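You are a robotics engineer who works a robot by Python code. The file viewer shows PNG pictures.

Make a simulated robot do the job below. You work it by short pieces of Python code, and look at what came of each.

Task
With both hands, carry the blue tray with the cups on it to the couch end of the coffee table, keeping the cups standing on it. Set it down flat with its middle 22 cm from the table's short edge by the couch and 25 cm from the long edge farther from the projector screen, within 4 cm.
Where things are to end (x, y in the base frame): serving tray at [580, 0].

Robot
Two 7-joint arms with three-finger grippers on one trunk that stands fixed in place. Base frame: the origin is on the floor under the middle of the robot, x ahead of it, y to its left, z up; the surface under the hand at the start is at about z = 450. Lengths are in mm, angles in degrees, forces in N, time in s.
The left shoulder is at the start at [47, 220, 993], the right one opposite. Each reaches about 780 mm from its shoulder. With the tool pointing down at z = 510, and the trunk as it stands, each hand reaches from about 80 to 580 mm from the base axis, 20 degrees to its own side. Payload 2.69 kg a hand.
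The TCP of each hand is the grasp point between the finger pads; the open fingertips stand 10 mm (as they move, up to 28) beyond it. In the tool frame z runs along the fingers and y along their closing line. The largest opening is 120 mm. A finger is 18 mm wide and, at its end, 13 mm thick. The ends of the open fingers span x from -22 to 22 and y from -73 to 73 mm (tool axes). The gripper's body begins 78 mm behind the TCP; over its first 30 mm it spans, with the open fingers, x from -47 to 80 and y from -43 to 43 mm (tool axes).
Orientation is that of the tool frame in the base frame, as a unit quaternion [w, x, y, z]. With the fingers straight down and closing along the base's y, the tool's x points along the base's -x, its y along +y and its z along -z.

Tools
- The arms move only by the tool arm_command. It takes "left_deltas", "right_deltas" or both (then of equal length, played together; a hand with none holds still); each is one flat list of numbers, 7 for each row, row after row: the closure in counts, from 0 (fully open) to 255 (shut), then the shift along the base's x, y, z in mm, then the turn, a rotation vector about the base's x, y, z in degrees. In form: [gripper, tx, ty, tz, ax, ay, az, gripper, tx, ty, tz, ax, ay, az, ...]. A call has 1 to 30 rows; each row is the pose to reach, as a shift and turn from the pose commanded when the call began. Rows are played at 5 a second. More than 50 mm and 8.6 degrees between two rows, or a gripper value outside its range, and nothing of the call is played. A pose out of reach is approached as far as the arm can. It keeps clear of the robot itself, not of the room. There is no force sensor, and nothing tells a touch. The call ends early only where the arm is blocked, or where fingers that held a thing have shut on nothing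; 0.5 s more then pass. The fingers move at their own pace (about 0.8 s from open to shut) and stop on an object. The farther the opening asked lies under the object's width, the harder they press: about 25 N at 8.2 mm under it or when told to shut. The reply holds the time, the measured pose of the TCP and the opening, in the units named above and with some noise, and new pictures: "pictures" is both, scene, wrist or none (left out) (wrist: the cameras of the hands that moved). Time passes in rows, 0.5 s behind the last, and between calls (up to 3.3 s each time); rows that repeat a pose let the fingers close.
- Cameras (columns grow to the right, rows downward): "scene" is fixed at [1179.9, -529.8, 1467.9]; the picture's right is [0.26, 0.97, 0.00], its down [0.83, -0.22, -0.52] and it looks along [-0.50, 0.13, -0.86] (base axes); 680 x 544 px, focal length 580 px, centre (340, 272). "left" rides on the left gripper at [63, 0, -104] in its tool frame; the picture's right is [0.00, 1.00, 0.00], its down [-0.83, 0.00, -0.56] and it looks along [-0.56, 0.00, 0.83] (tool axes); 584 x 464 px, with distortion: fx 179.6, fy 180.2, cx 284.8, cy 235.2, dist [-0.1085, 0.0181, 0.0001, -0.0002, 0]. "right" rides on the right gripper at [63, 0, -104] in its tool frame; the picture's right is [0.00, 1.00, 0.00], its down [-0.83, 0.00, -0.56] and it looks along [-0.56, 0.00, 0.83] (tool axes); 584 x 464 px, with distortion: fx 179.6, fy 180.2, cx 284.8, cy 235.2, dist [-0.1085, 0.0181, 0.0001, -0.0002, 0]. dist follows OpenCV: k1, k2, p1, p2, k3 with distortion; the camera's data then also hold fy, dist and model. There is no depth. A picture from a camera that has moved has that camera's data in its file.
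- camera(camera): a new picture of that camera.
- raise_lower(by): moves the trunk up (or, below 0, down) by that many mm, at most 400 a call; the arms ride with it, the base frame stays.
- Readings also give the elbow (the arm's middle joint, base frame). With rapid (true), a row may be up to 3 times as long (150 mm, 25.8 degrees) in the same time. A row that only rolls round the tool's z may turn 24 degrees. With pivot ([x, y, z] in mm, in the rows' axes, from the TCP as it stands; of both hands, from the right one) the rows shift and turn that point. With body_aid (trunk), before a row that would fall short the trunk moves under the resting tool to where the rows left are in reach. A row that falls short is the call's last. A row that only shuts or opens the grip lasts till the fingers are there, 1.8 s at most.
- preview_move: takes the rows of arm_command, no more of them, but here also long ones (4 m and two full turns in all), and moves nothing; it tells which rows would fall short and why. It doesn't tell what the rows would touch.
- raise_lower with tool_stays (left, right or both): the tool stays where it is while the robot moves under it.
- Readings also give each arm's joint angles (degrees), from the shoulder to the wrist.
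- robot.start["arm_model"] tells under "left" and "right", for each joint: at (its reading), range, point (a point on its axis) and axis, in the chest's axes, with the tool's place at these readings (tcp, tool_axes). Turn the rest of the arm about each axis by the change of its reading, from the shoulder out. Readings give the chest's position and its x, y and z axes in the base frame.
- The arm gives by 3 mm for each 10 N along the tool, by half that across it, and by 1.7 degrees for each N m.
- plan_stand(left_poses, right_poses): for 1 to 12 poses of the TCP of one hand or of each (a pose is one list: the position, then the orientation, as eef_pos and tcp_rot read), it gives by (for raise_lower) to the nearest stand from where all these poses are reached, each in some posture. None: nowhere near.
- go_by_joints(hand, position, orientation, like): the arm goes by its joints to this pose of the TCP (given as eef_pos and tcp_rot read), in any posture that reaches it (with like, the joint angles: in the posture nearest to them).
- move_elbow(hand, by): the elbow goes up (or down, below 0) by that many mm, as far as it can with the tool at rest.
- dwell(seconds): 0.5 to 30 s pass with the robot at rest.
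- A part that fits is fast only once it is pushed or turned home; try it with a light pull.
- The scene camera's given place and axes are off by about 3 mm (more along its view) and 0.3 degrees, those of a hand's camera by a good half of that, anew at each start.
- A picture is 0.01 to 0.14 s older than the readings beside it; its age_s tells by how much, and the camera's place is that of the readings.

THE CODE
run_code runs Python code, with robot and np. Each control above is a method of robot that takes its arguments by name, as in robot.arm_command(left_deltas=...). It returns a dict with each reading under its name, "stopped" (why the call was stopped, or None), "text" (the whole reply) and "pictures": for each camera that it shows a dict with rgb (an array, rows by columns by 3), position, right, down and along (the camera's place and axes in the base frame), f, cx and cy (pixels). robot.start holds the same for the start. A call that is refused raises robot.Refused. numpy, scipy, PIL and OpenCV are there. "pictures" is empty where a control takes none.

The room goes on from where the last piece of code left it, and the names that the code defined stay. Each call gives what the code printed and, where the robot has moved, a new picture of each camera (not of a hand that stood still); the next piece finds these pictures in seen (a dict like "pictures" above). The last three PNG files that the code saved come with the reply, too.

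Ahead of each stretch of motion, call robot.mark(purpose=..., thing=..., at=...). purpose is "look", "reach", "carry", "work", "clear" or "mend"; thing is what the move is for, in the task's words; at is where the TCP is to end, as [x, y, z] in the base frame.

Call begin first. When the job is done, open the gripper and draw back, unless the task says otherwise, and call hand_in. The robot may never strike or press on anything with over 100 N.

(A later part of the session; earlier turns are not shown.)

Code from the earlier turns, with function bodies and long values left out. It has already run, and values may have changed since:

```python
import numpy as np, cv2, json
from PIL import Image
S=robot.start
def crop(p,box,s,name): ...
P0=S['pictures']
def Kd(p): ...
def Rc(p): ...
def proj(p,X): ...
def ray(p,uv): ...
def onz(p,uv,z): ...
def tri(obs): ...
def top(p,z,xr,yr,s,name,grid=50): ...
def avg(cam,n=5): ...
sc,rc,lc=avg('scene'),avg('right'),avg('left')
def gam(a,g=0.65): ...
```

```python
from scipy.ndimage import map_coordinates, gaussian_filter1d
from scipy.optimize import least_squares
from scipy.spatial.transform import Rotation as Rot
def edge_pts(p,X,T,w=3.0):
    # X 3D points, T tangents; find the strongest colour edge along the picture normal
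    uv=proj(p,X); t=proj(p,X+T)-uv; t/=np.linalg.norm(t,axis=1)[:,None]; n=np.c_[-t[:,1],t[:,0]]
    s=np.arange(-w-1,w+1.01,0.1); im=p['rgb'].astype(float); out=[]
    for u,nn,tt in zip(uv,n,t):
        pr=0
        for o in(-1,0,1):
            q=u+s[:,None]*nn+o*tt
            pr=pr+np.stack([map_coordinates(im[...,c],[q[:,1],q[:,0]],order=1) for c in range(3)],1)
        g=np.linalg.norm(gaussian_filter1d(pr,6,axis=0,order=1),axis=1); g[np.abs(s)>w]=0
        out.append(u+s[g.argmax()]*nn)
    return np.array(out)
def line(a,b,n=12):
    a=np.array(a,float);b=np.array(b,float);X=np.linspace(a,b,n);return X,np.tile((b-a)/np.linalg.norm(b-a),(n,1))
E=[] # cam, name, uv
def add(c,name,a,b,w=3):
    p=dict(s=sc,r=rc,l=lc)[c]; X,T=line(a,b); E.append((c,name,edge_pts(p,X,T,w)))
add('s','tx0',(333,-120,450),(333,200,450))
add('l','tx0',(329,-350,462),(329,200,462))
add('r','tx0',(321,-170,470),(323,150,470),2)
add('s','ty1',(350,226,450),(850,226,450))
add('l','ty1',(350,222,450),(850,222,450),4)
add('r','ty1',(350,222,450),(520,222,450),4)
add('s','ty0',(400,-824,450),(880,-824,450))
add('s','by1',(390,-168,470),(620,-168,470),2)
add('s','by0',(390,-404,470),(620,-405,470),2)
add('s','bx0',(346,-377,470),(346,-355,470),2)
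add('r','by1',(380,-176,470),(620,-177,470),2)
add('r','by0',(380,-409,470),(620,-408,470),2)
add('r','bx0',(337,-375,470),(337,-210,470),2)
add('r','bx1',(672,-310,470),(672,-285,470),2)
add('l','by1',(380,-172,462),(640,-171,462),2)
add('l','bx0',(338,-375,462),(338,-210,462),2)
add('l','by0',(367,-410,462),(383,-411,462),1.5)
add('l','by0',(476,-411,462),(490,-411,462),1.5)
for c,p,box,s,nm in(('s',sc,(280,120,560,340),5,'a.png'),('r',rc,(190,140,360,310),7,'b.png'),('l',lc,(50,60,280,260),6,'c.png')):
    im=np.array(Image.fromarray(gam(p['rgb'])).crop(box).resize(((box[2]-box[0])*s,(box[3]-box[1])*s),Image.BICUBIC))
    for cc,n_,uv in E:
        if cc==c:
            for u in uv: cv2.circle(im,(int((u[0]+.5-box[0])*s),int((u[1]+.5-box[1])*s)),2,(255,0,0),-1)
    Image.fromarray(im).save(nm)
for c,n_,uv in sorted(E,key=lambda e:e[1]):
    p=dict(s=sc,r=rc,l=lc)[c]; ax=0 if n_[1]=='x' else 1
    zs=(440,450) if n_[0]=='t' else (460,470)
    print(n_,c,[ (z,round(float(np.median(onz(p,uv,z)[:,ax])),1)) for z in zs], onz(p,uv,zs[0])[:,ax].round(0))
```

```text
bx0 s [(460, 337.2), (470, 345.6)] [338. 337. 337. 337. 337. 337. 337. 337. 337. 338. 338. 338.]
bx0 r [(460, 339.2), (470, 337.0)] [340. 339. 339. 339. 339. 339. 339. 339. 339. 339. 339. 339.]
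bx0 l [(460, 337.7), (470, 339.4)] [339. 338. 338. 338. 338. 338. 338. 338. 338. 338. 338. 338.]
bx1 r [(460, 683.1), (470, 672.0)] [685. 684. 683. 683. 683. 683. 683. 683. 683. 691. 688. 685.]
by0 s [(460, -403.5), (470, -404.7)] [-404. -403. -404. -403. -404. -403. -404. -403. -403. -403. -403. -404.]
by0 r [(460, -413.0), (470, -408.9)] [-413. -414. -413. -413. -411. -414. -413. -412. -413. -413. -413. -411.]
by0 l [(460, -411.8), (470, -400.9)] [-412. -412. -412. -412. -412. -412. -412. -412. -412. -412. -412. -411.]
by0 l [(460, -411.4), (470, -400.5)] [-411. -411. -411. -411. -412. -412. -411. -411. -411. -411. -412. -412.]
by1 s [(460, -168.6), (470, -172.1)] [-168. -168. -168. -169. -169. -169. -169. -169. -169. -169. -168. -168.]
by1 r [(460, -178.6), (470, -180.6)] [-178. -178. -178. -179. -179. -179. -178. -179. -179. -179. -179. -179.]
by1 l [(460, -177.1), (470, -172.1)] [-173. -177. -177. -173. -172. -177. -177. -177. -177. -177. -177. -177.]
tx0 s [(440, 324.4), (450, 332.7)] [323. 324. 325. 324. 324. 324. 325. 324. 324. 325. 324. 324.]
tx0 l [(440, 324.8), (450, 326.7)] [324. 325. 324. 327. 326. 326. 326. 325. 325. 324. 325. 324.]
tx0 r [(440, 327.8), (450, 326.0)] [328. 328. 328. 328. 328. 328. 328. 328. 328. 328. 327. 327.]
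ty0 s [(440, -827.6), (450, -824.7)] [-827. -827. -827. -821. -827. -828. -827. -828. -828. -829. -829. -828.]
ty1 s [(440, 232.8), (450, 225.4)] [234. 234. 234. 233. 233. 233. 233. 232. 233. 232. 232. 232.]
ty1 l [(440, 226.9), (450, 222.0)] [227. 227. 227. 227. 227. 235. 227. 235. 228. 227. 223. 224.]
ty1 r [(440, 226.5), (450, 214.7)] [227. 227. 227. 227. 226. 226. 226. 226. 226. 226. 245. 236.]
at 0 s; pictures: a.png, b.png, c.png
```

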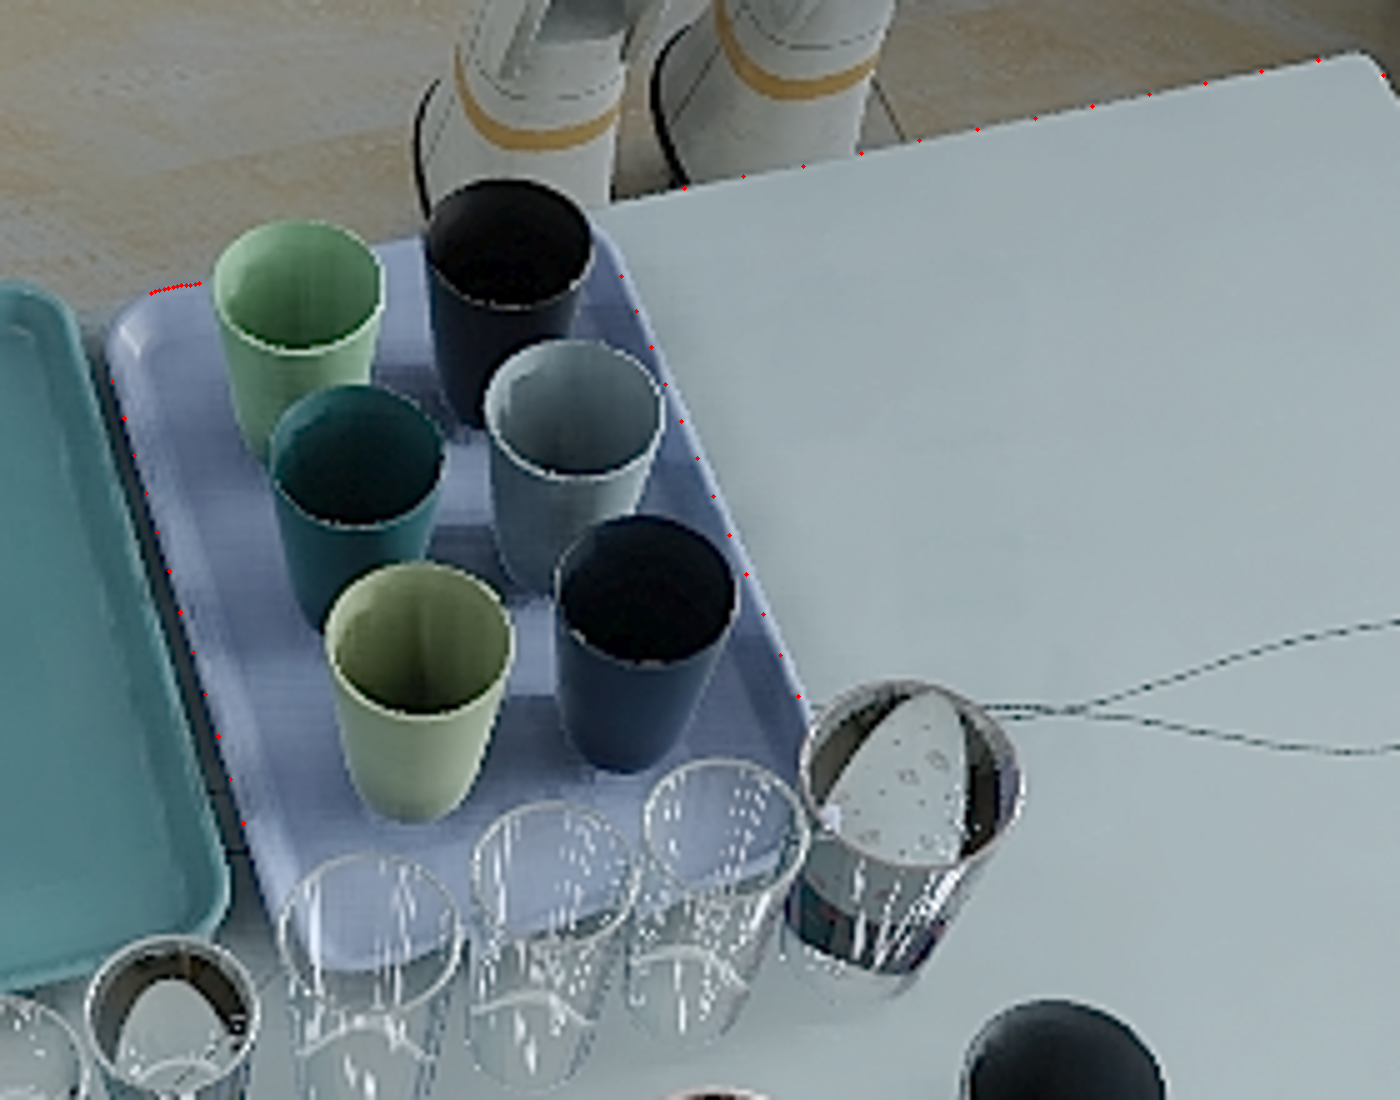

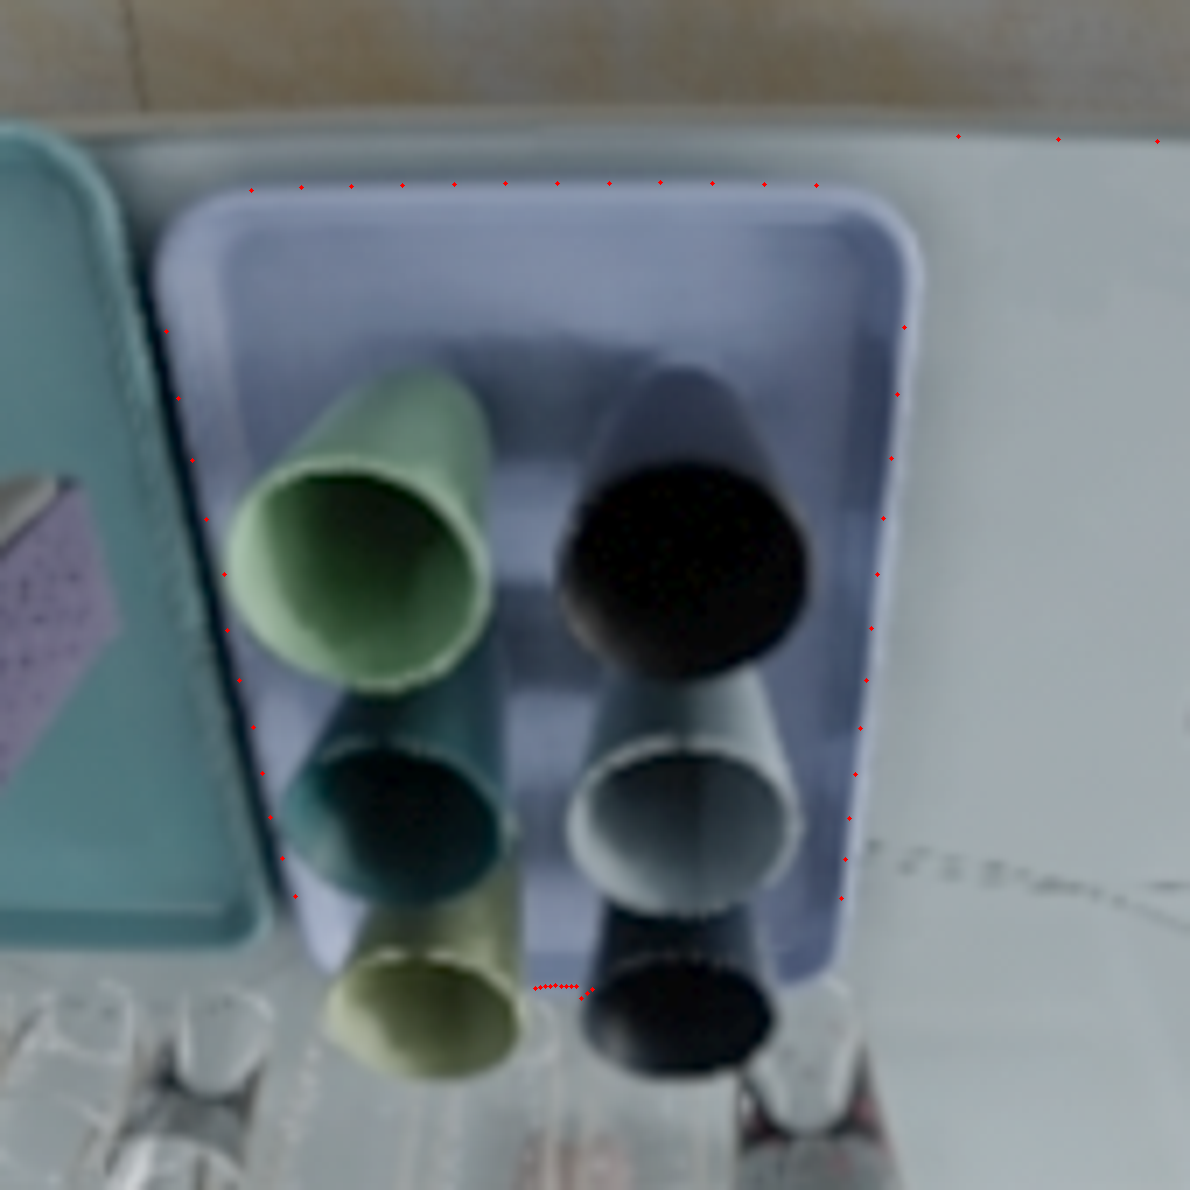

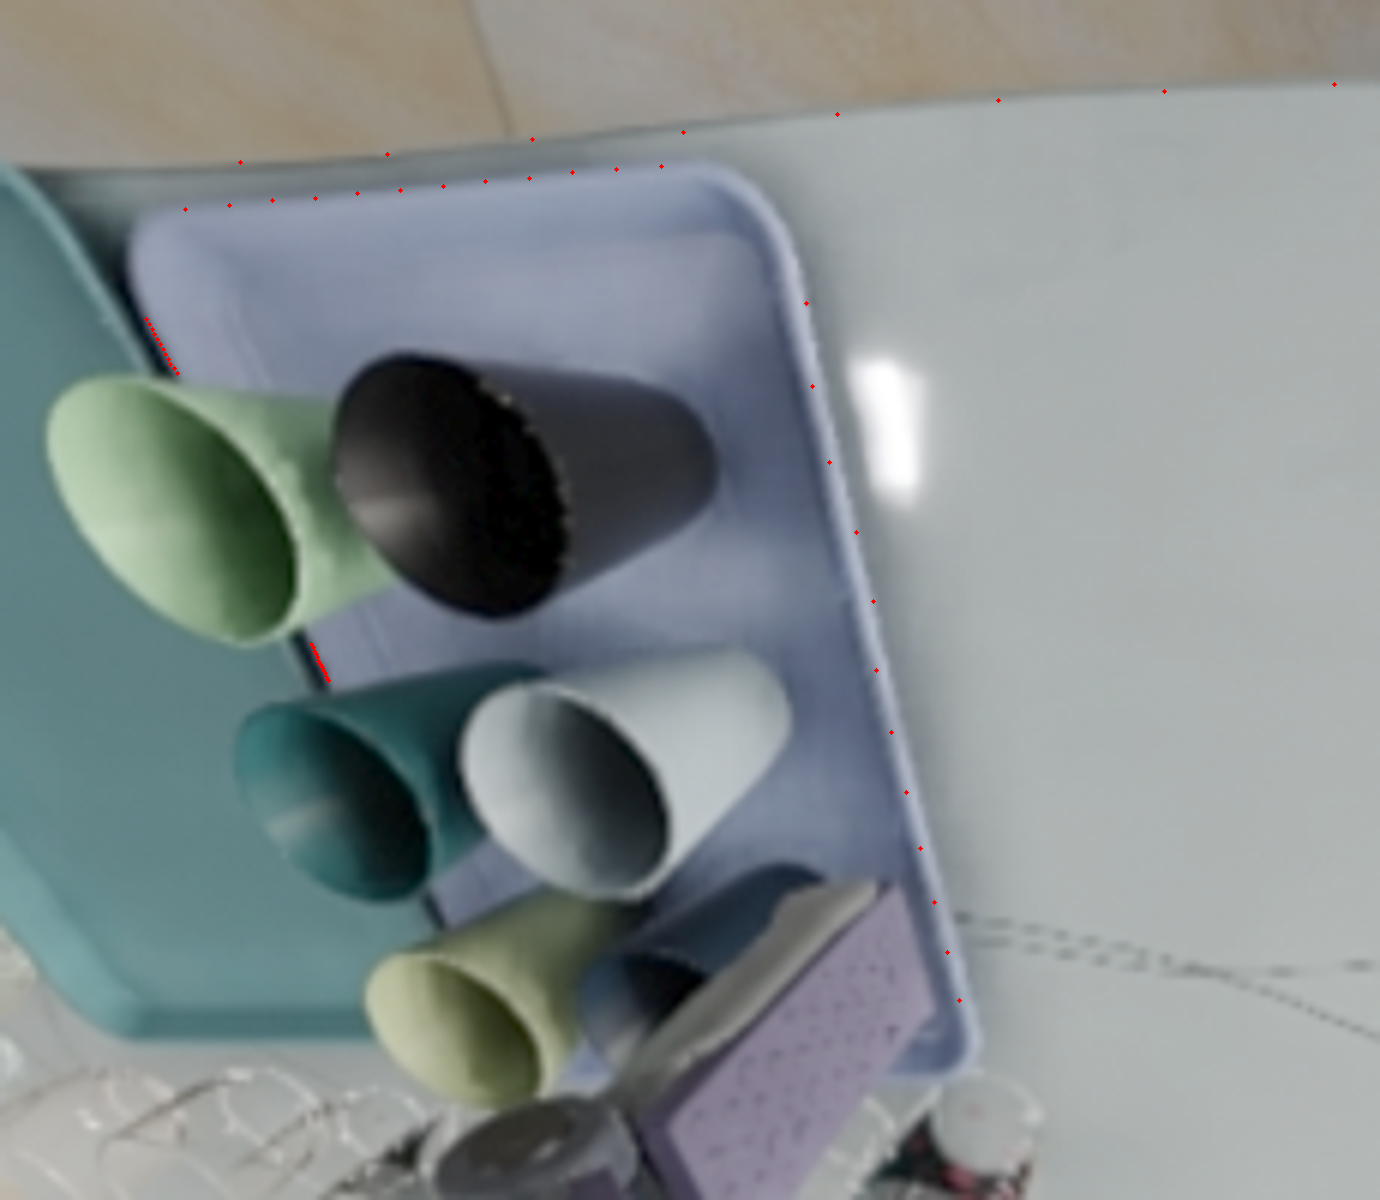

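```python
ims=[]
for z in(440,450):
    ims.append(np.vstack([top(p,z,(600,730),(-200,240),1.7,None) for p in(sc,rc,lc)]))
Image.fromarray(np.hstack(ims)).save('a.png')
R0=np.diag([-1.,1,-1])
def Rx(a): return Rot.from_euler('x',a,degrees=True).as_matrix()
def Ry(a): return Rot.from_euler('y',a,degrees=True).as_matrix()
def Rz(a): return Rot.from_euler('z',a,degrees=True).as_matrix()
def q(R): x=Rot.from_matrix(R).as_quat(); return [float(x[3]),*map(float,x[:3])]
def Rq(w): return Rot.from_quat([*w[1:],w[0]]).as_matrix()
for t in(20,30,45):
    RL=Rx(-t)@R0; RR=Rx(t)@R0
    print(t,RL[:,2],RR[:,2])
    L=[[512,-165,470,*q(RL)],[512,-125,470,*q(RL)],[512,-125,520,*q(RL)],[580,128,520,*q(RL)],[580,128,470,*q(RL)]]
    Rr=[[512,-420,570,*q(RR)],[512,-380,470,*q(RR)],[512,-380,520,*q(RR)],[580,-128,520,*q(RR)],[580,-128,470,*q(RR)]]
    print(robot.plan_stand(left_poses=L,right_poses=Rr)['text'])
```

```text
20 [ 0.         -0.34202014 -0.93969262] [ 0.          0.34202014 -0.93969262]
by: -300.0
30 [ 0.        -0.5       -0.8660254] [ 0.         0.5       -0.8660254]
by: -300.0
45 [ 0.         -0.70710678 -0.70710678] [ 0.          0.70710678 -0.70710678]
by: -300.0
at 0 s; pictures: scene, a.png
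```

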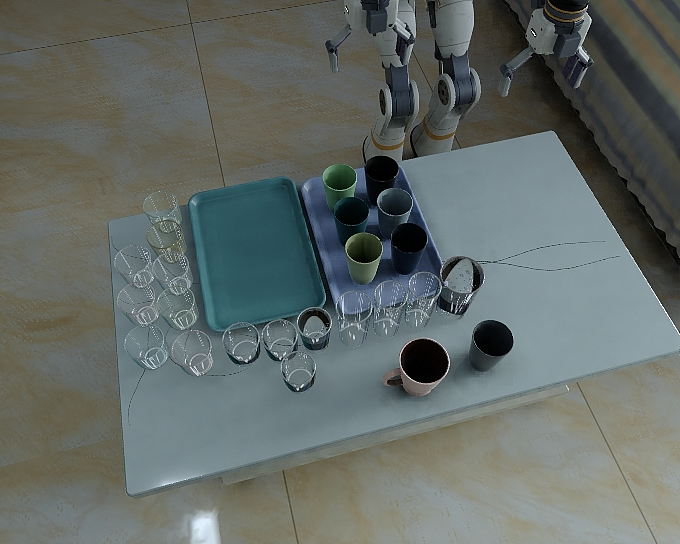

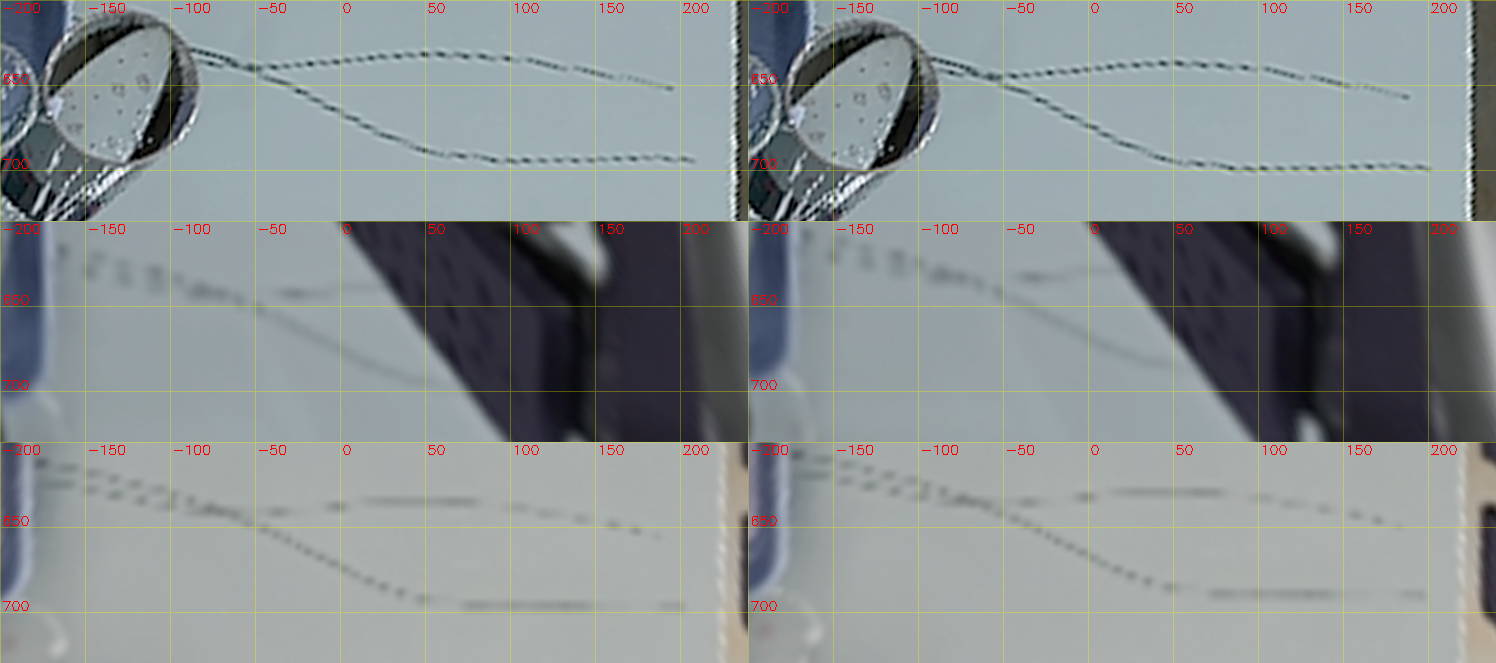

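```python
for t in(25,35):
  RL=Rx(-t)@R0; RR=Rx(t)@R0
  for nm,poses in(('left',[[512,-165,470,*q(RL)],[512,-125,470,*q(RL)],[512,-125,520,*q(RL)],[512,-125,550,*q(RL)],[580,128,520,*q(RL)],[580,128,470,*q(RL)]]),
                ('right',[[512,-450,570,*q(RR)],[512,-380,470,*q(RR)],[512,-380,520,*q(RR)],[580,-128,520,*q(RR)],[580,-128,470,*q(RR)],[565,-128,470,*q(RR)]])):
    for p in poses:
        print(t,nm,p[:3],robot.plan_stand(**{nm+'_poses':[p]})['text'])
```

```text
25 left [512, -165, 470] by: -300.0
25 left [512, -125, 470] by: -300.0
25 left [512, -125, 520] by: -300.0
25 left [512, -125, 550] by: -300.0
25 left [580, 128, 520] by: -300.0
25 left [580, 128, 470] by: -300.0
25 right [512, -450, 570] by: -300.0
25 right [512, -380, 470] by: -300.0
25 right [512, -380, 520] by: -300.0
25 right [580, -128, 520] by: -300.0
25 right [580, -128, 470] by: -300.0
25 right [565, -128, 470] by: -300.0
35 left [512, -165, 470] by: -300.0
35 left [512, -125, 470] by: -300.0
35 left [512, -125, 520] by: -300.0
35 left [512, -125, 550] by: -300.0
35 left [580, 128, 520] by: -300.0
35 left [580, 128, 470] by: -300.0
35 right [512, -450, 570] by: None
35 right [512, -380, 470] by: -300.0
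35 right [512, -380, 520] by: -300.0
35 right [580, -128, 520] by: -300.0
35 right [580, -128, 470] by: -300.0
35 right [565, -128, 470] by: -300.0
at 0 s; pictures: scene
```

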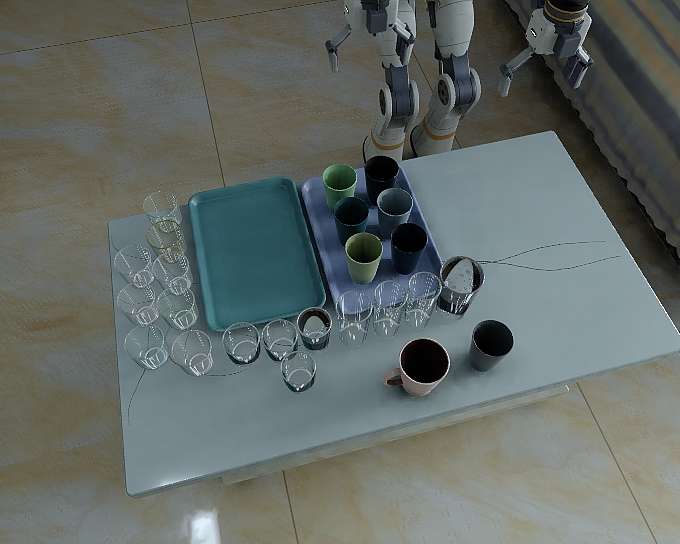

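```python
AM=S['arm_model']
def fk(h,qd,chest,full=False):
    m=AM[h]; R=np.eye(3); t=np.zeros(3); pts=[]
    for i in range(7):
        a=np.array(m['axis'][i]);a=a/np.linalg.norm(a); p=np.array(m['point'][i])
        pts.append(R@p+t)
        th=np.radians(qd[i]-m['at'][i]); K=np.array([[0,-a[2],a[1]],[a[2],0,-a[0]],[-a[1],a[0],0]])
        Ri=np.eye(3)+np.sin(th)*K+(1-np.cos(th))*K@K
        t=t+R@(p-Ri@p); R=R@Ri
    cp,cR=chest
    P=cp+cR@(R@np.array(m['tcp'])+t); Rt=cR@R@np.array(m['tool_axes']).T
    if full: return P,Rt,np.array([cp+cR@p for p in pts])
    return P,Rt
def chest_of(r): return np.array(r['chest position']),np.array(r['chest axes']).T
ch=chest_of(S)
for h in('left','right'):
    P,Rt,pts=fk(h,S[h+'_joint angles'],ch,True); print(P.round(1),pts.round(0).tolist(),np.linalg.norm(pts[3]-pts[1]),np.linalg.norm(pts[5]-pts[3]),np.linalg.norm(P-pts[5]))
def row(g,P0_,R0_,P,R): return [g,*map(float,np.array(P)-P0_),*map(float,Rot.from_matrix(R@R0_.T).as_rotvec(degrees=True))]
for h,P,R in(('left',[512,-165,470],Rx(-30)@R0),('left',[512,-165,470],Rx(-30)@Ry(-30)@R0),('left',[580,128,470],Rx(-30)@R0),('right',[512,-380,470],Rx(30)@R0),('right',[580,-128,470],Rx(30)@R0)):
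    r=robot.preview_move(**{h+'_deltas':row(0,np.array(S[h+'_eef_pos']),Rq(S[h+'_tcp_rot']),P,R)})
    print(h,P,r['text'])
print(robot.plan_stand(left_poses=[[450,100,520,*q(R0)]])['text'])
```

```text
[468.2  18.9 755. ] [[46.0, 154.0, 994.0], [47.0, 220.0, 994.0], [120.0, 209.0, 1040.0], [301.0, 168.0, 1127.0], [369.0, 120.0, 1091.0], [468.0, 19.0, 975.0], [468.0, 19.0, 920.0]] 292.5748400051281 270.2792852080338 220.3949795342206
[ 317.8 -252.7  743.8] [[46.0, -154.0, 994.0], [46.0, -220.0, 994.0], [96.0, -215.0, 1065.0], [234.0, -209.0, 1218.0], [279.0, -224.0, 1141.0], [317.0, -253.0, 964.0], [317.0, -253.0, 909.0]] 292.5743118860499 270.25085248165243 220.42676131538406
left [512, -165, 470] left hand would fall short: row 1 (row 1: joint 2 at its end (1 is at the shoulder); short by 107.0 mm and 10.0 degrees; the last pose is in reach with the trunk moved by -200.0 mm; with body_aid the robot looks for a place from which the rows are in reach)
left [512, -165, 470] left hand would fall short: row 1 (row 1: joint 2 at its end (1 is at the shoulder); short by 25.0 mm and 3.0 degrees; the last pose is in reach with the trunk moved by -100.0 mm; with body_aid the robot looks for a place from which the rows are in reach)
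left [580, 128, 470] left hand would fall short: row 1 (row 1: the arm is stretched; short by 82.0 mm and 7.0 degrees; the last pose is in reach with the trunk moved by -200.0 mm; with body_aid the robot looks for a place from which the rows are in reach)
right [512, -380, 470] right hand would fall short: row 1 (row 1: the arm is stretched; short by 62.0 mm and 5.0 degrees; the last pose is in reach with the trunk moved by -200.0 mm; with body_aid the robot looks for a place from which the rows are in reach)
right [580, -128, 470] right hand would fall short: row 1 (row 1: the arm is stretched; short by 69.0 mm and 5.0 degrees; the last pose is in reach with the trunk moved by -200.0 mm; with body_aid the robot looks for a place from which the rows are in reach)
by: -100.0
at 0 s; pictures: scene
```

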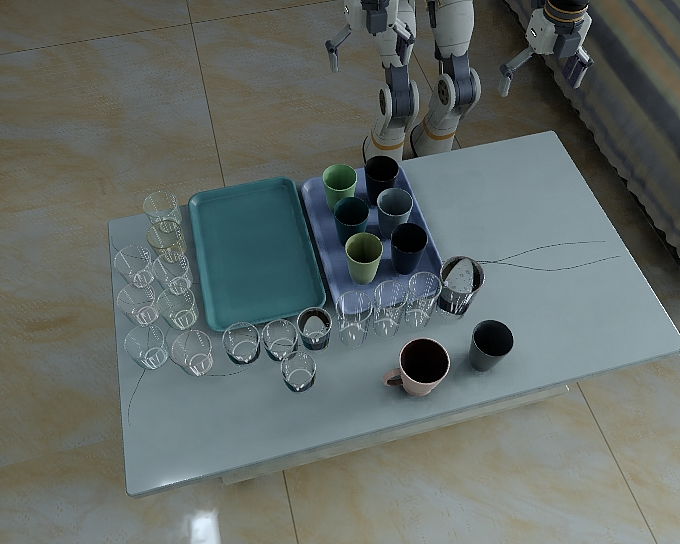

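```python
import time
t0=time.time()
def ps(x,z): return robot.plan_stand(left_poses=[[x,220,z,*q(R0)]]).get('by')
for z in(350,450,550,650):
    print(z,[(x,ps(x,z)) for x in(500,540,560,580,600,620,640,680)],round(time.time()-t0))
```

```text
350 [(500, -300.0), (540, -300.0), (560, -300.0), (580, -300.0), (600, -300.0), (620, -300.0), (640, -300.0), (680, None)] 1
450 [(500, -200.0), (540, -300.0), (560, -300.0), (580, -300.0), (600, -300.0), (620, -300.0), (640, -300.0), (680, None)] 2
550 [(500, -100.0), (540, -200.0), (560, -300.0), (580, -300.0), (600, -300.0), (620, -300.0), (640, -300.0), (680, None)] 3
650 [(500, -100.0), (540, -200.0), (560, -200.0), (580, -200.0), (600, -200.0), (620, None), (640, None), (680, None)] 4
at 0 s; pictures: scene
```

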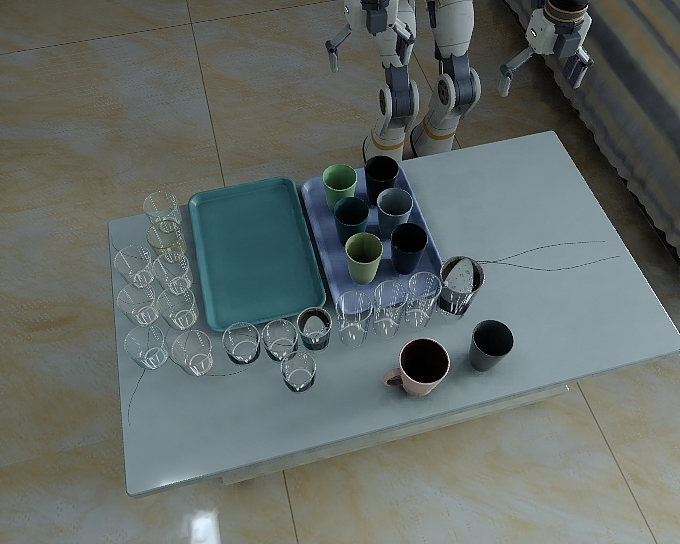

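```python
def ony(p,uv,y):
    r=ray(p,uv); t=(y-p['position'][1])/r[:,1]; return (p['position']+r*t[:,None]).round(0)
print('toes',onz(lc,[(253,17),(303,17)],15),onz(rc,[(329,70),(376,73)],15))
print('knee front',ony(rc,[(380,51),(345,12)],-85),ony(rc,[(462,55),(438,15)],85))
print('ankle',ony(sc,[(386,100)],-130),ony(sc,[(447,91)],40))
crop(gam(rc['rgb']),(290,0,560,110),5,'a.png')
def ik(h,P,R,q0,chest,w=0.02):
    lo,hi=np.array(AM[h]['range']).T; q0=np.clip(q0,lo+.01,hi-.01)
    def f(x):
        p,r=fk(h,x,chest); return np.r_[p-P,5*Rot.from_matrix(r@R.T).as_rotvec(degrees=True),w*(x-q0)]
    s=least_squares(f,q0,bounds=(lo,hi)); return s.x,np.linalg.norm(s.fun[:6])
def mkchest(sx,sz,b):
    R=Ry(b); return np.array([sx,0,sz])-R@np.array([20,0,0]),R
RL=Rx(-28)@R0; RR=Rx(28)@R0
for b in(30,40):
  c=mkchest(100,694,b)
  for h,R,Ps in(('left',RL,[[500,-120,540],[512,-166,475],[502,-136,475],[502,-136,510],[510,110,510],[578,127,510],[578,127,475],[578,170,560]]),('right',RR,[[490,-440,570],[502,-390,475],[502,-390,510],[510,-140,510],[578,-127,510],[578,-127,475],[578,-170,560]])):
    qq=np.array([130,10,30,60,-30,-60,45.]) if h=='left' else np.array([130,10,-30,60,30,-60,-45.])
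    for P in Ps:
        qq,e=ik(h,np.array(P,float),R,qq,c); print(b,h,P,qq.round(0),round(e,1),fk(h,qq,c,True)[2][3].round(0))
```

```text
toes [[ 80.30322432 -83.80525494  15.        ]
 [ 81.61793739  85.94253024  15.        ]] [[ 83.41478273 -91.37188829  15.        ]
 [ 82.92216111  87.35880682  15.        ]]
knee front [[137. -85. 436.]
 [-27. -85. 144.]] [[128.  85. 415.]
 [ 36.  85. 299.]]
ankle [[ 128. -130.  445.]] [[116.  40. 425.]]
30 left [500, -120, 540] [151.  -1.  54.  80. -29. -42.  49.] 0.0 [358. 193. 829.]
30 left [512, -166, 475] [140. -11.  51.  66. -30. -41.  47.] 0.0 [371. 143. 774.]
30 left [502, -136, 475] [143.  -5.  50.  76. -31. -36.  48.] 0.0 [372. 171. 791.]
30 left [502, -136, 510] [147.  -4.  52.  77. -30. -40.  49.] 0.0 [365. 175. 810.]
30 left [510, 110, 510] [154.  35.  43.  98. -36. -46.  29.] 0.0 [320. 370. 816.]
30 left [578, 127, 510] [145.  30.  48.  75. -32. -57.  19.] 0.0 [348. 346. 787.]
30 left [578, 127, 475] [141.  29.  47.  75. -32. -53.  17.] 0.0 [354. 345. 769.]
30 left [578, 170, 560] [150.  34.  48.  73. -31. -66.  16.] 0.0 [329. 366. 804.]
30 right [490, -440, 570] [161.  26. -35.  61.  32. -88. -51.] 0.0 [ 308. -361.  845.]
30 right [502, -390, 475] [153.  22. -29.  72.  37. -72. -54.] 0.0 [ 335. -343.  819.]
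30 right [502, -390, 510] [158.  21. -31.  72.  36. -76. -52.] 0.0 [ 326. -337.  838.]
30 right [510, -140, 510] [167.  -7. -11.  98.  52. -56. -40.] 0.0 [ 318. -191.  887.]
30 right [578, -127, 510] [156.  -8. -13.  75.  49. -64. -29.] 0.0 [ 350. -188.  843.]
30 right [578, -127, 475] [152.  -7. -12.  75.  50. -60. -32.] 0.0 [ 360. -190.  825.]
30 right [578, -170, 560] [161.  -4. -17.  73.  46. -72. -29.] 0.0 [ 339. -209.  863.]
40 left [500, -120, 540] [160.  -0.  55.  80. -31. -43.  50.] 0.0 [360. 195. 826.]
40 left [512, -166, 475] [149. -10.  53.  66. -32. -41.  49.] 0.0 [372. 145. 771.]
40 left [502, -136, 475] [153.  -5.  51.  76. -33. -37.  49.] 0.0 [373. 173. 788.]
40 left [502, -136, 510] [156.  -4.  53.  77. -32. -40.  50.] 0.0 [366. 178. 807.]
40 left [510, 110, 510] [163.  35.  44.  98. -38. -46.  30.] 0.0 [320. 373. 812.]
40 left [578, 127, 510] [154.  30.  49.  75. -33. -57.  20.] 0.0 [348. 348. 784.]
40 left [578, 127, 475] [150.  30.  49.  75. -34. -54.  18.] 0.0 [354. 347. 766.]
40 left [578, 170, 560] [159.  35.  49.  73. -32. -67.  17.] 0.0 [329. 368. 801.]
40 right [490, -440, 570] [170.  24. -38.  61.  35. -89. -52.] 0.0 [ 312. -355.  843.]
40 right [502, -390, 475] [162.  20. -31.  72.  40. -73. -56.] 0.0 [ 339. -336.  817.]
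40 right [502, -390, 510] [167.  19. -33.  72.  39. -77. -54.] 0.0 [ 331. -330.  836.]
40 right [510, -140, 510] [170. -23. -30.  97.  71. -73. -50.] 3.2 [ 325. -119.  851.]
40 right [578, -127, 510] [161. -20. -32.  75.  69. -76. -37.] 0.0 [ 351. -136.  818.]
40 right [578, -127, 475] [157. -19. -31.  75.  71. -72. -39.] 0.0 [ 360. -139.  800.]
40 right [578, -170, 560] [165. -15. -36.  73.  65. -83. -37.] 0.0 [ 347. -161.  839.]
at 0 s; pictures: a.png
```

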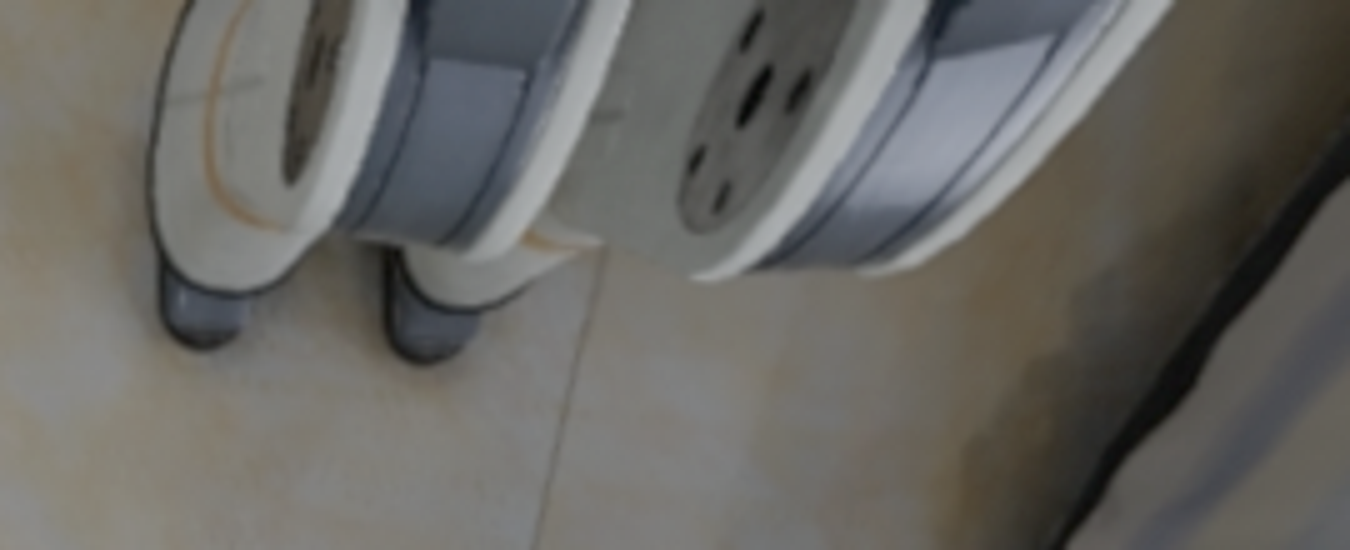

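```python
from scipy.spatial.transform import Slerp
cmd={h:[np.array(S[h+'_eef_pos'],float),R0.copy(),0] for h in('left','right')}
def ease(n):
    t=np.arange(1,n+1)/n; return 0.5-0.5*np.cos(np.pi*t)
def seg(h,P,R=None,g=None,n=10,start=None):
    p0,r0,g0=start or cmd[h]; R=r0 if R is None else R; g=g0 if g is None else g
    sl=Slerp([0,1],Rot.from_matrix([r0,R]))
    return [[p0+(np.array(P,float)-p0)*s,sl(min(s,1)).as_matrix(),int(round(g0+(g-g0)*s))] for s in ease(n)]
def flat(h,tr): return [v for P,R,g in tr for v in row(g,cmd[h][0],cmd[h][1],P,R)]
def prev(**T): 
    r=robot.preview_move(**{h+'_deltas':flat(h,t) for h,t in T.items()}); print('preview:',r['text']); return r
def go(pictures=None,**T):
    global last
    kw={h+'_deltas':flat(h,t) for h,t in T.items()}
    if pictures: kw['pictures']=pictures
    r=robot.arm_command(**kw); last=r
    for h,t in T.items(): cmd[h]=list(t[-1])
    print(r['text']); print('stopped',r['stopped'],{h:cmd[h][0].round(1) for h in cmd}); return r
TL=seg('left',[490,-122,750],RL,205,10); TR=seg('right',[470,-436,750],RR,205,10)
r=prev(left=TL,right=TR)
if 'short' not in r['text']:
    robot.mark(purpose='reach',thing='blue tray',at=[512,-168,476])
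    go(left=TL,right=TR)
```

```text
preview: every row is in reach
clock: 2.8
left_eef_pos: [489.8, -121.0, 749.1]
left_tcp_rot: [-0.001, 0.0, 0.97, -0.242]
left_finger_gap: 23.0
left_joint angles: [131.3, -7.0, 46.2, 63.8, -23.6, -40.8, 36.0]
left_elbow: [325.6, 167.0, 1057.8]
right_eef_pos: [469.6, -436.8, 751.3]
right_tcp_rot: [0.0, -0.001, 0.97, 0.243]
right_finger_gap: 23.4
right_joint angles: [136.6, 35.0, -13.4, 48.9, 22.5, -78.3, -45.5]
right_elbow: [273.4, -394.4, 1055.4]
left joints allow a turn about the tool's z of: [230.0, -140.0]
right joints allow a turn about the tool's z of: [230.0, -140.0]
trunk travel left (down, up): [-362.0, 76.0]
chest position: [28.3, -0.1, 1001.7]
chest axes: [[0.9129, 0.0, -0.4081], [0.0, 1.0, 0.0001], [0.4081, -0.0001, 0.9129]]
stopped None {'left': array([ 490., -122.,  750.]), 'right': array([ 470., -436.,  750.])}
at 3 s; pictures: scene, right, left
```

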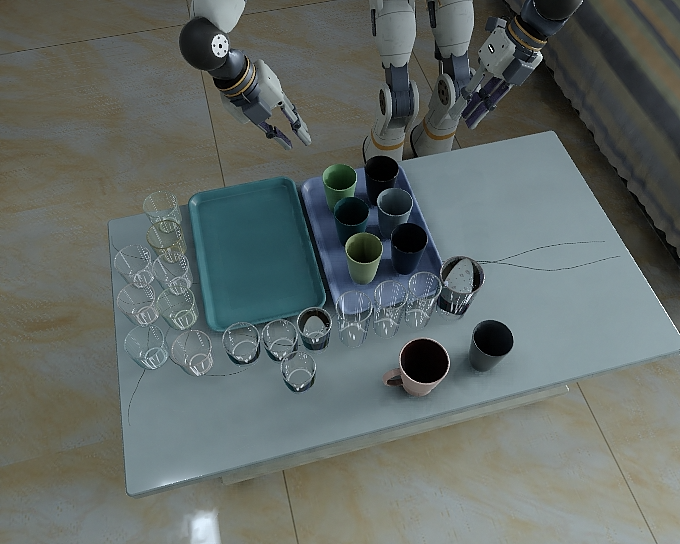

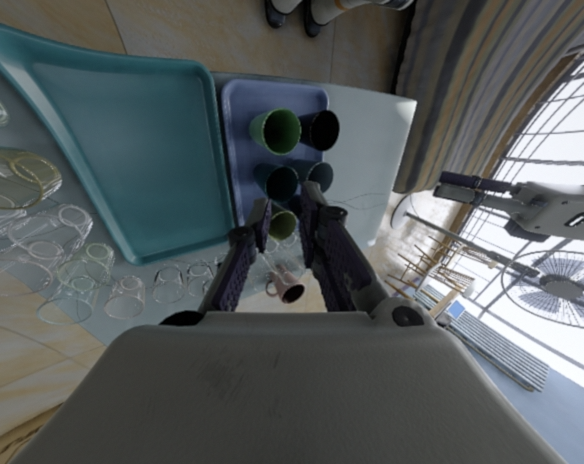

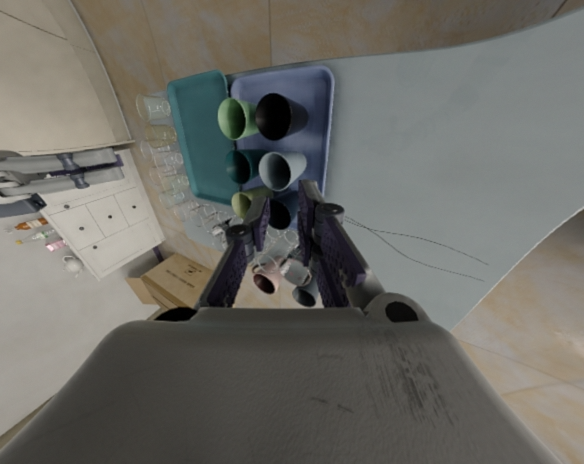

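```python
rc1,lc1,sc1=avg('right',3),avg('left',3),avg('scene',2); st1=last
robot.mark(purpose='reach',thing='blue tray',at=[490,-122,570])
r=robot.raise_lower(by=-180); last=r; print(r['text'],r['stopped'])
```

```text
clock: 5.8
left_eef_pos: [490.1, -122.2, 571.3]
left_tcp_rot: [0.0, 0.0, 0.97, -0.242]
left_finger_gap: 23.0
left_joint angles: [154.6, -10.2, 37.6, 76.7, -6.4, -31.1, 29.0]
left_elbow: [345.7, 153.3, 917.7]
right_eef_pos: [470.2, -438.2, 572.5]
right_tcp_rot: [0.002, -0.001, 0.97, 0.242]
right_finger_gap: 23.4
right_joint angles: [161.9, 42.6, -7.9, 63.9, 7.2, -69.2, -42.2]
right_elbow: [274.3, -418.7, 906.4]
trunk travel left (down, up): [-182.0, 256.0]
chest position: [66.1, -0.3, 825.8]
chest axes: [[0.7855, 0.0, -0.6189], [0.0, 1.0, 0.0], [0.6189, 0.0, 0.7855]] None
at 6 s; pictures: scene, right, left
```

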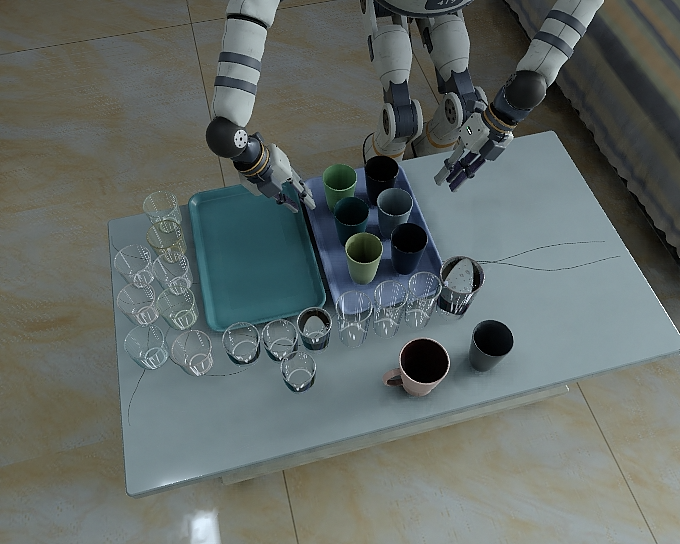

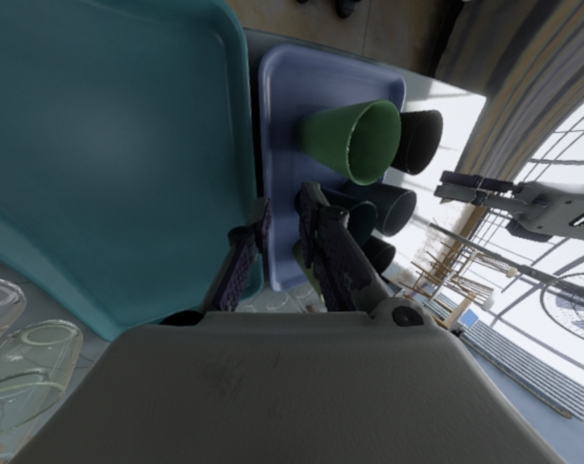

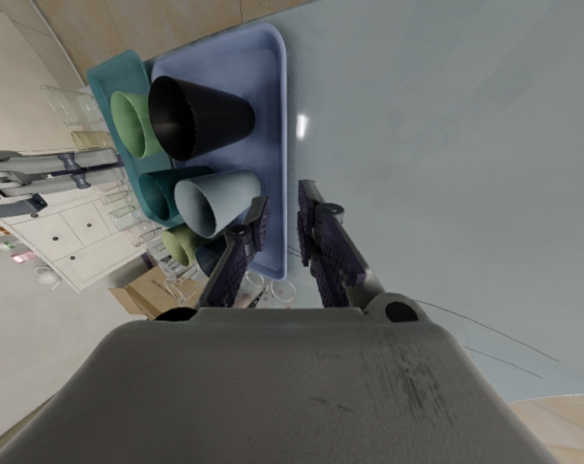

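```python
rc2,lc2,sc2=avg('right',4),avg('left',4),avg('scene',2); st2=last
cmd['left'][0]=np.array([490,-122,571.]); cmd['right'][0]=np.array([470,-437,572.])
for nm,c in(('now',chest_of(last)),('-60',mkchest(93,753,43)),('-100',mkchest(101,713,46))):
  for h,R,Ps in(('left',RL,[[512,-168,476],[502,-138,476],[502,-138,510],[510,110,510],[578,124,510],[578,124,476],[560,170,560]]),('right',RR,[[502,-386,476],[502,-386,510],[510,-140,510],[578,-124,510],[578,-124,476],[560,-170,560]])):
    qq=np.array(last[h+'_joint angles'])
    for P in Ps:
        qq,e=ik(h,np.array(P,float),R,qq,c); print(nm,h,P,qq.round(0),round(e,1),fk(h,qq,c,True)[2][3].round(0))
L=[[np.array(P,float),RL,205] for P in [[512,-168,476],[502,-138,476],[502,-138,510],[505,0,510],[515,110,510],[578,124,510],[578,124,474],[560,170,560]]]
Rr=[[np.array(P,float),RR,205] for P in [[490,-430,560],[502,-386,476],[502,-386,510],[505,-248,510],[515,-138,510],[578,-124,510],[578,-124,474],[560,-170,560]]]
prev(left=L,right=Rr)
crop(gam(lc2['rgb']),(140,10,340,170),7,'a.png')
crop(gam(rc2['rgb'],0.55),(210,20,420,190),7,'b.png')
crop(gam(lc2['rgb'],0.55),(210,160,380,315),7,'c.png')
```

```text
now left [512, -168, 476] [133. -21.  33.  48.  -9. -36.  27.] 0.0 [349. 100. 810.]
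now left [502, -138, 476] [137. -16.  34.  61.  -9. -30.  26.] 0.0 [358. 126. 834.]
now left [502, -138, 510] [143. -15.  35.  65.  -8. -31.  27.] 0.0 [356. 130. 862.]
now left [510, 110, 510] [150.  23.  30.  88. -16. -32.   6.] 0.0 [345. 321. 890.]
now left [578, 124, 510] [140.  19.  34.  63. -13. -47.   0.] 0.0 [361. 299. 849.]
now left [578, 124, 476] [135.  18.  35.  59. -13. -46.  -2.] 0.0 [365. 294. 823.]
now left [560, 170, 560] [151.  27.  31.  73. -15. -50.   0.] 0.0 [337. 339. 893.]
now right [502, -386, 476] [142.  37.   2.  57.  14. -61. -43.] 0.0 [ 315. -395.  842.]
now right [502, -386, 510] [149.  37.  -0.  61.  13. -62. -41.] 0.0 [ 309. -396.  869.]
now right [510, -140, 510] [155.  13.  10.  88.  23. -35. -26.] 0.0 [ 348. -281.  918.]
now right [578, -124, 510] [145.   7.  10.  63.  22. -49. -19.] 0.0 [ 367. -249.  872.]
now right [578, -124, 476] [140.   6.  10.  59.  23. -47. -20.] 0.0 [ 372. -248.  844.]
now right [560, -170, 560] [156.  12.   7.  73.  21. -51. -21.] 0.0 [ 347. -280.  921.]
-60 left [512, -168, 476] [150. -19.  36.  60.  -7. -35.  31.] 0.0 [358. 109. 809.]
-60 left [502, -138, 476] [153. -14.  36.  71.  -8. -30.  29.] 0.0 [362. 134. 829.]
-60 left [502, -138, 510] [158. -13.  38.  73.  -7. -33.  31.] 0.0 [356. 138. 852.]
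-60 left [510, 110, 510] [165.  24.  28.  95. -15. -35.   9.] 0.0 [335. 329. 876.]
-60 left [578, 124, 510] [156.  21.  32.  72. -13. -49.   4.] 0.0 [358. 310. 838.]
-60 left [578, 124, 476] [151.  21.  33.  70. -13. -46.   2.] 0.0 [365. 308. 816.]
-60 left [560, 170, 560] [165.  28.  29.  78. -15. -53.   4.] 0.0 [328. 346. 873.]
-60 right [502, -386, 476] [161.  38.  -3.  68.  10. -61. -40.] 0.0 [ 308. -400.  836.]
-60 right [502, -386, 510] [167.  37.  -6.  70.   9. -64. -38.] 0.0 [ 300. -398.  859.]
-60 right [510, -140, 510] [170.  18.  14.  95.  10. -36. -13.] 0.0 [ 332. -304.  899.]
-60 right [578, -124, 510] [160.  12.  16.  72.  11. -48. -10.] 0.0 [ 361. -272.  859.]
-60 right [578, -124, 476] [155.  12.  17.  70.  11. -46. -12.] 0.0 [ 369. -272.  836.]
-60 right [560, -170, 560] [170.  18.  13.  78.   9. -53. -12.] 0.0 [ 333. -303.  899.]
-100 left [512, -168, 476] [160. -18.  38.  66.  -6. -36.  33.] 0.0 [359. 115. 803.]
-100 left [502, -138, 476] [163. -13.  39.  76.  -7. -31.  32.] 0.0 [361. 140. 821.]
-100 left [502, -138, 510] [168. -12.  40.  76.  -6. -35.  33.] 0.0 [352. 144. 842.]
-100 left [510, 110, 510] [170.  32.  38.  98. -31. -41.  24.] 0.0 [326. 360. 838.]
-100 left [578, 124, 510] [161.  27.  43.  76. -27. -53.  16.] 0.0 [353. 337. 806.]
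-100 left [578, 124, 476] [156.  27.  43.  75. -28. -50.  14.] 0.0 [359. 336. 787.]
-100 left [560, 170, 560] [169.  35.  41.  81. -28. -60.  15.] 0.0 [321. 372. 832.]
-100 right [502, -386, 476] [170.  28. -20.  73.  28. -67. -50.] 0.0 [ 326. -364.  833.]
-100 right [502, -386, 510] [170.  18. -34.  73.  42. -75. -56.] 0.0 [ 340. -326.  846.]
-100 right [510, -140, 510] [170. -23. -33.  94.  75. -75. -52.] 14.5 [ 342. -121.  847.]
-100 right [578, -124, 510] [164. -22. -35.  76.  73. -76. -39.] 0.0 [ 356. -128.  822.]
-100 right [578, -124, 476] [160. -21. -34.  75.  75. -73. -41.] 0.0 [ 364. -131.  804.]
-100 right [560, -170, 560] [170. -19. -40.  81.  70. -83. -43.] 0.0 [ 346. -140.  852.]
preview: every row is in reach
at 6 s; pictures: scene, a.png, b.png, c.png
```

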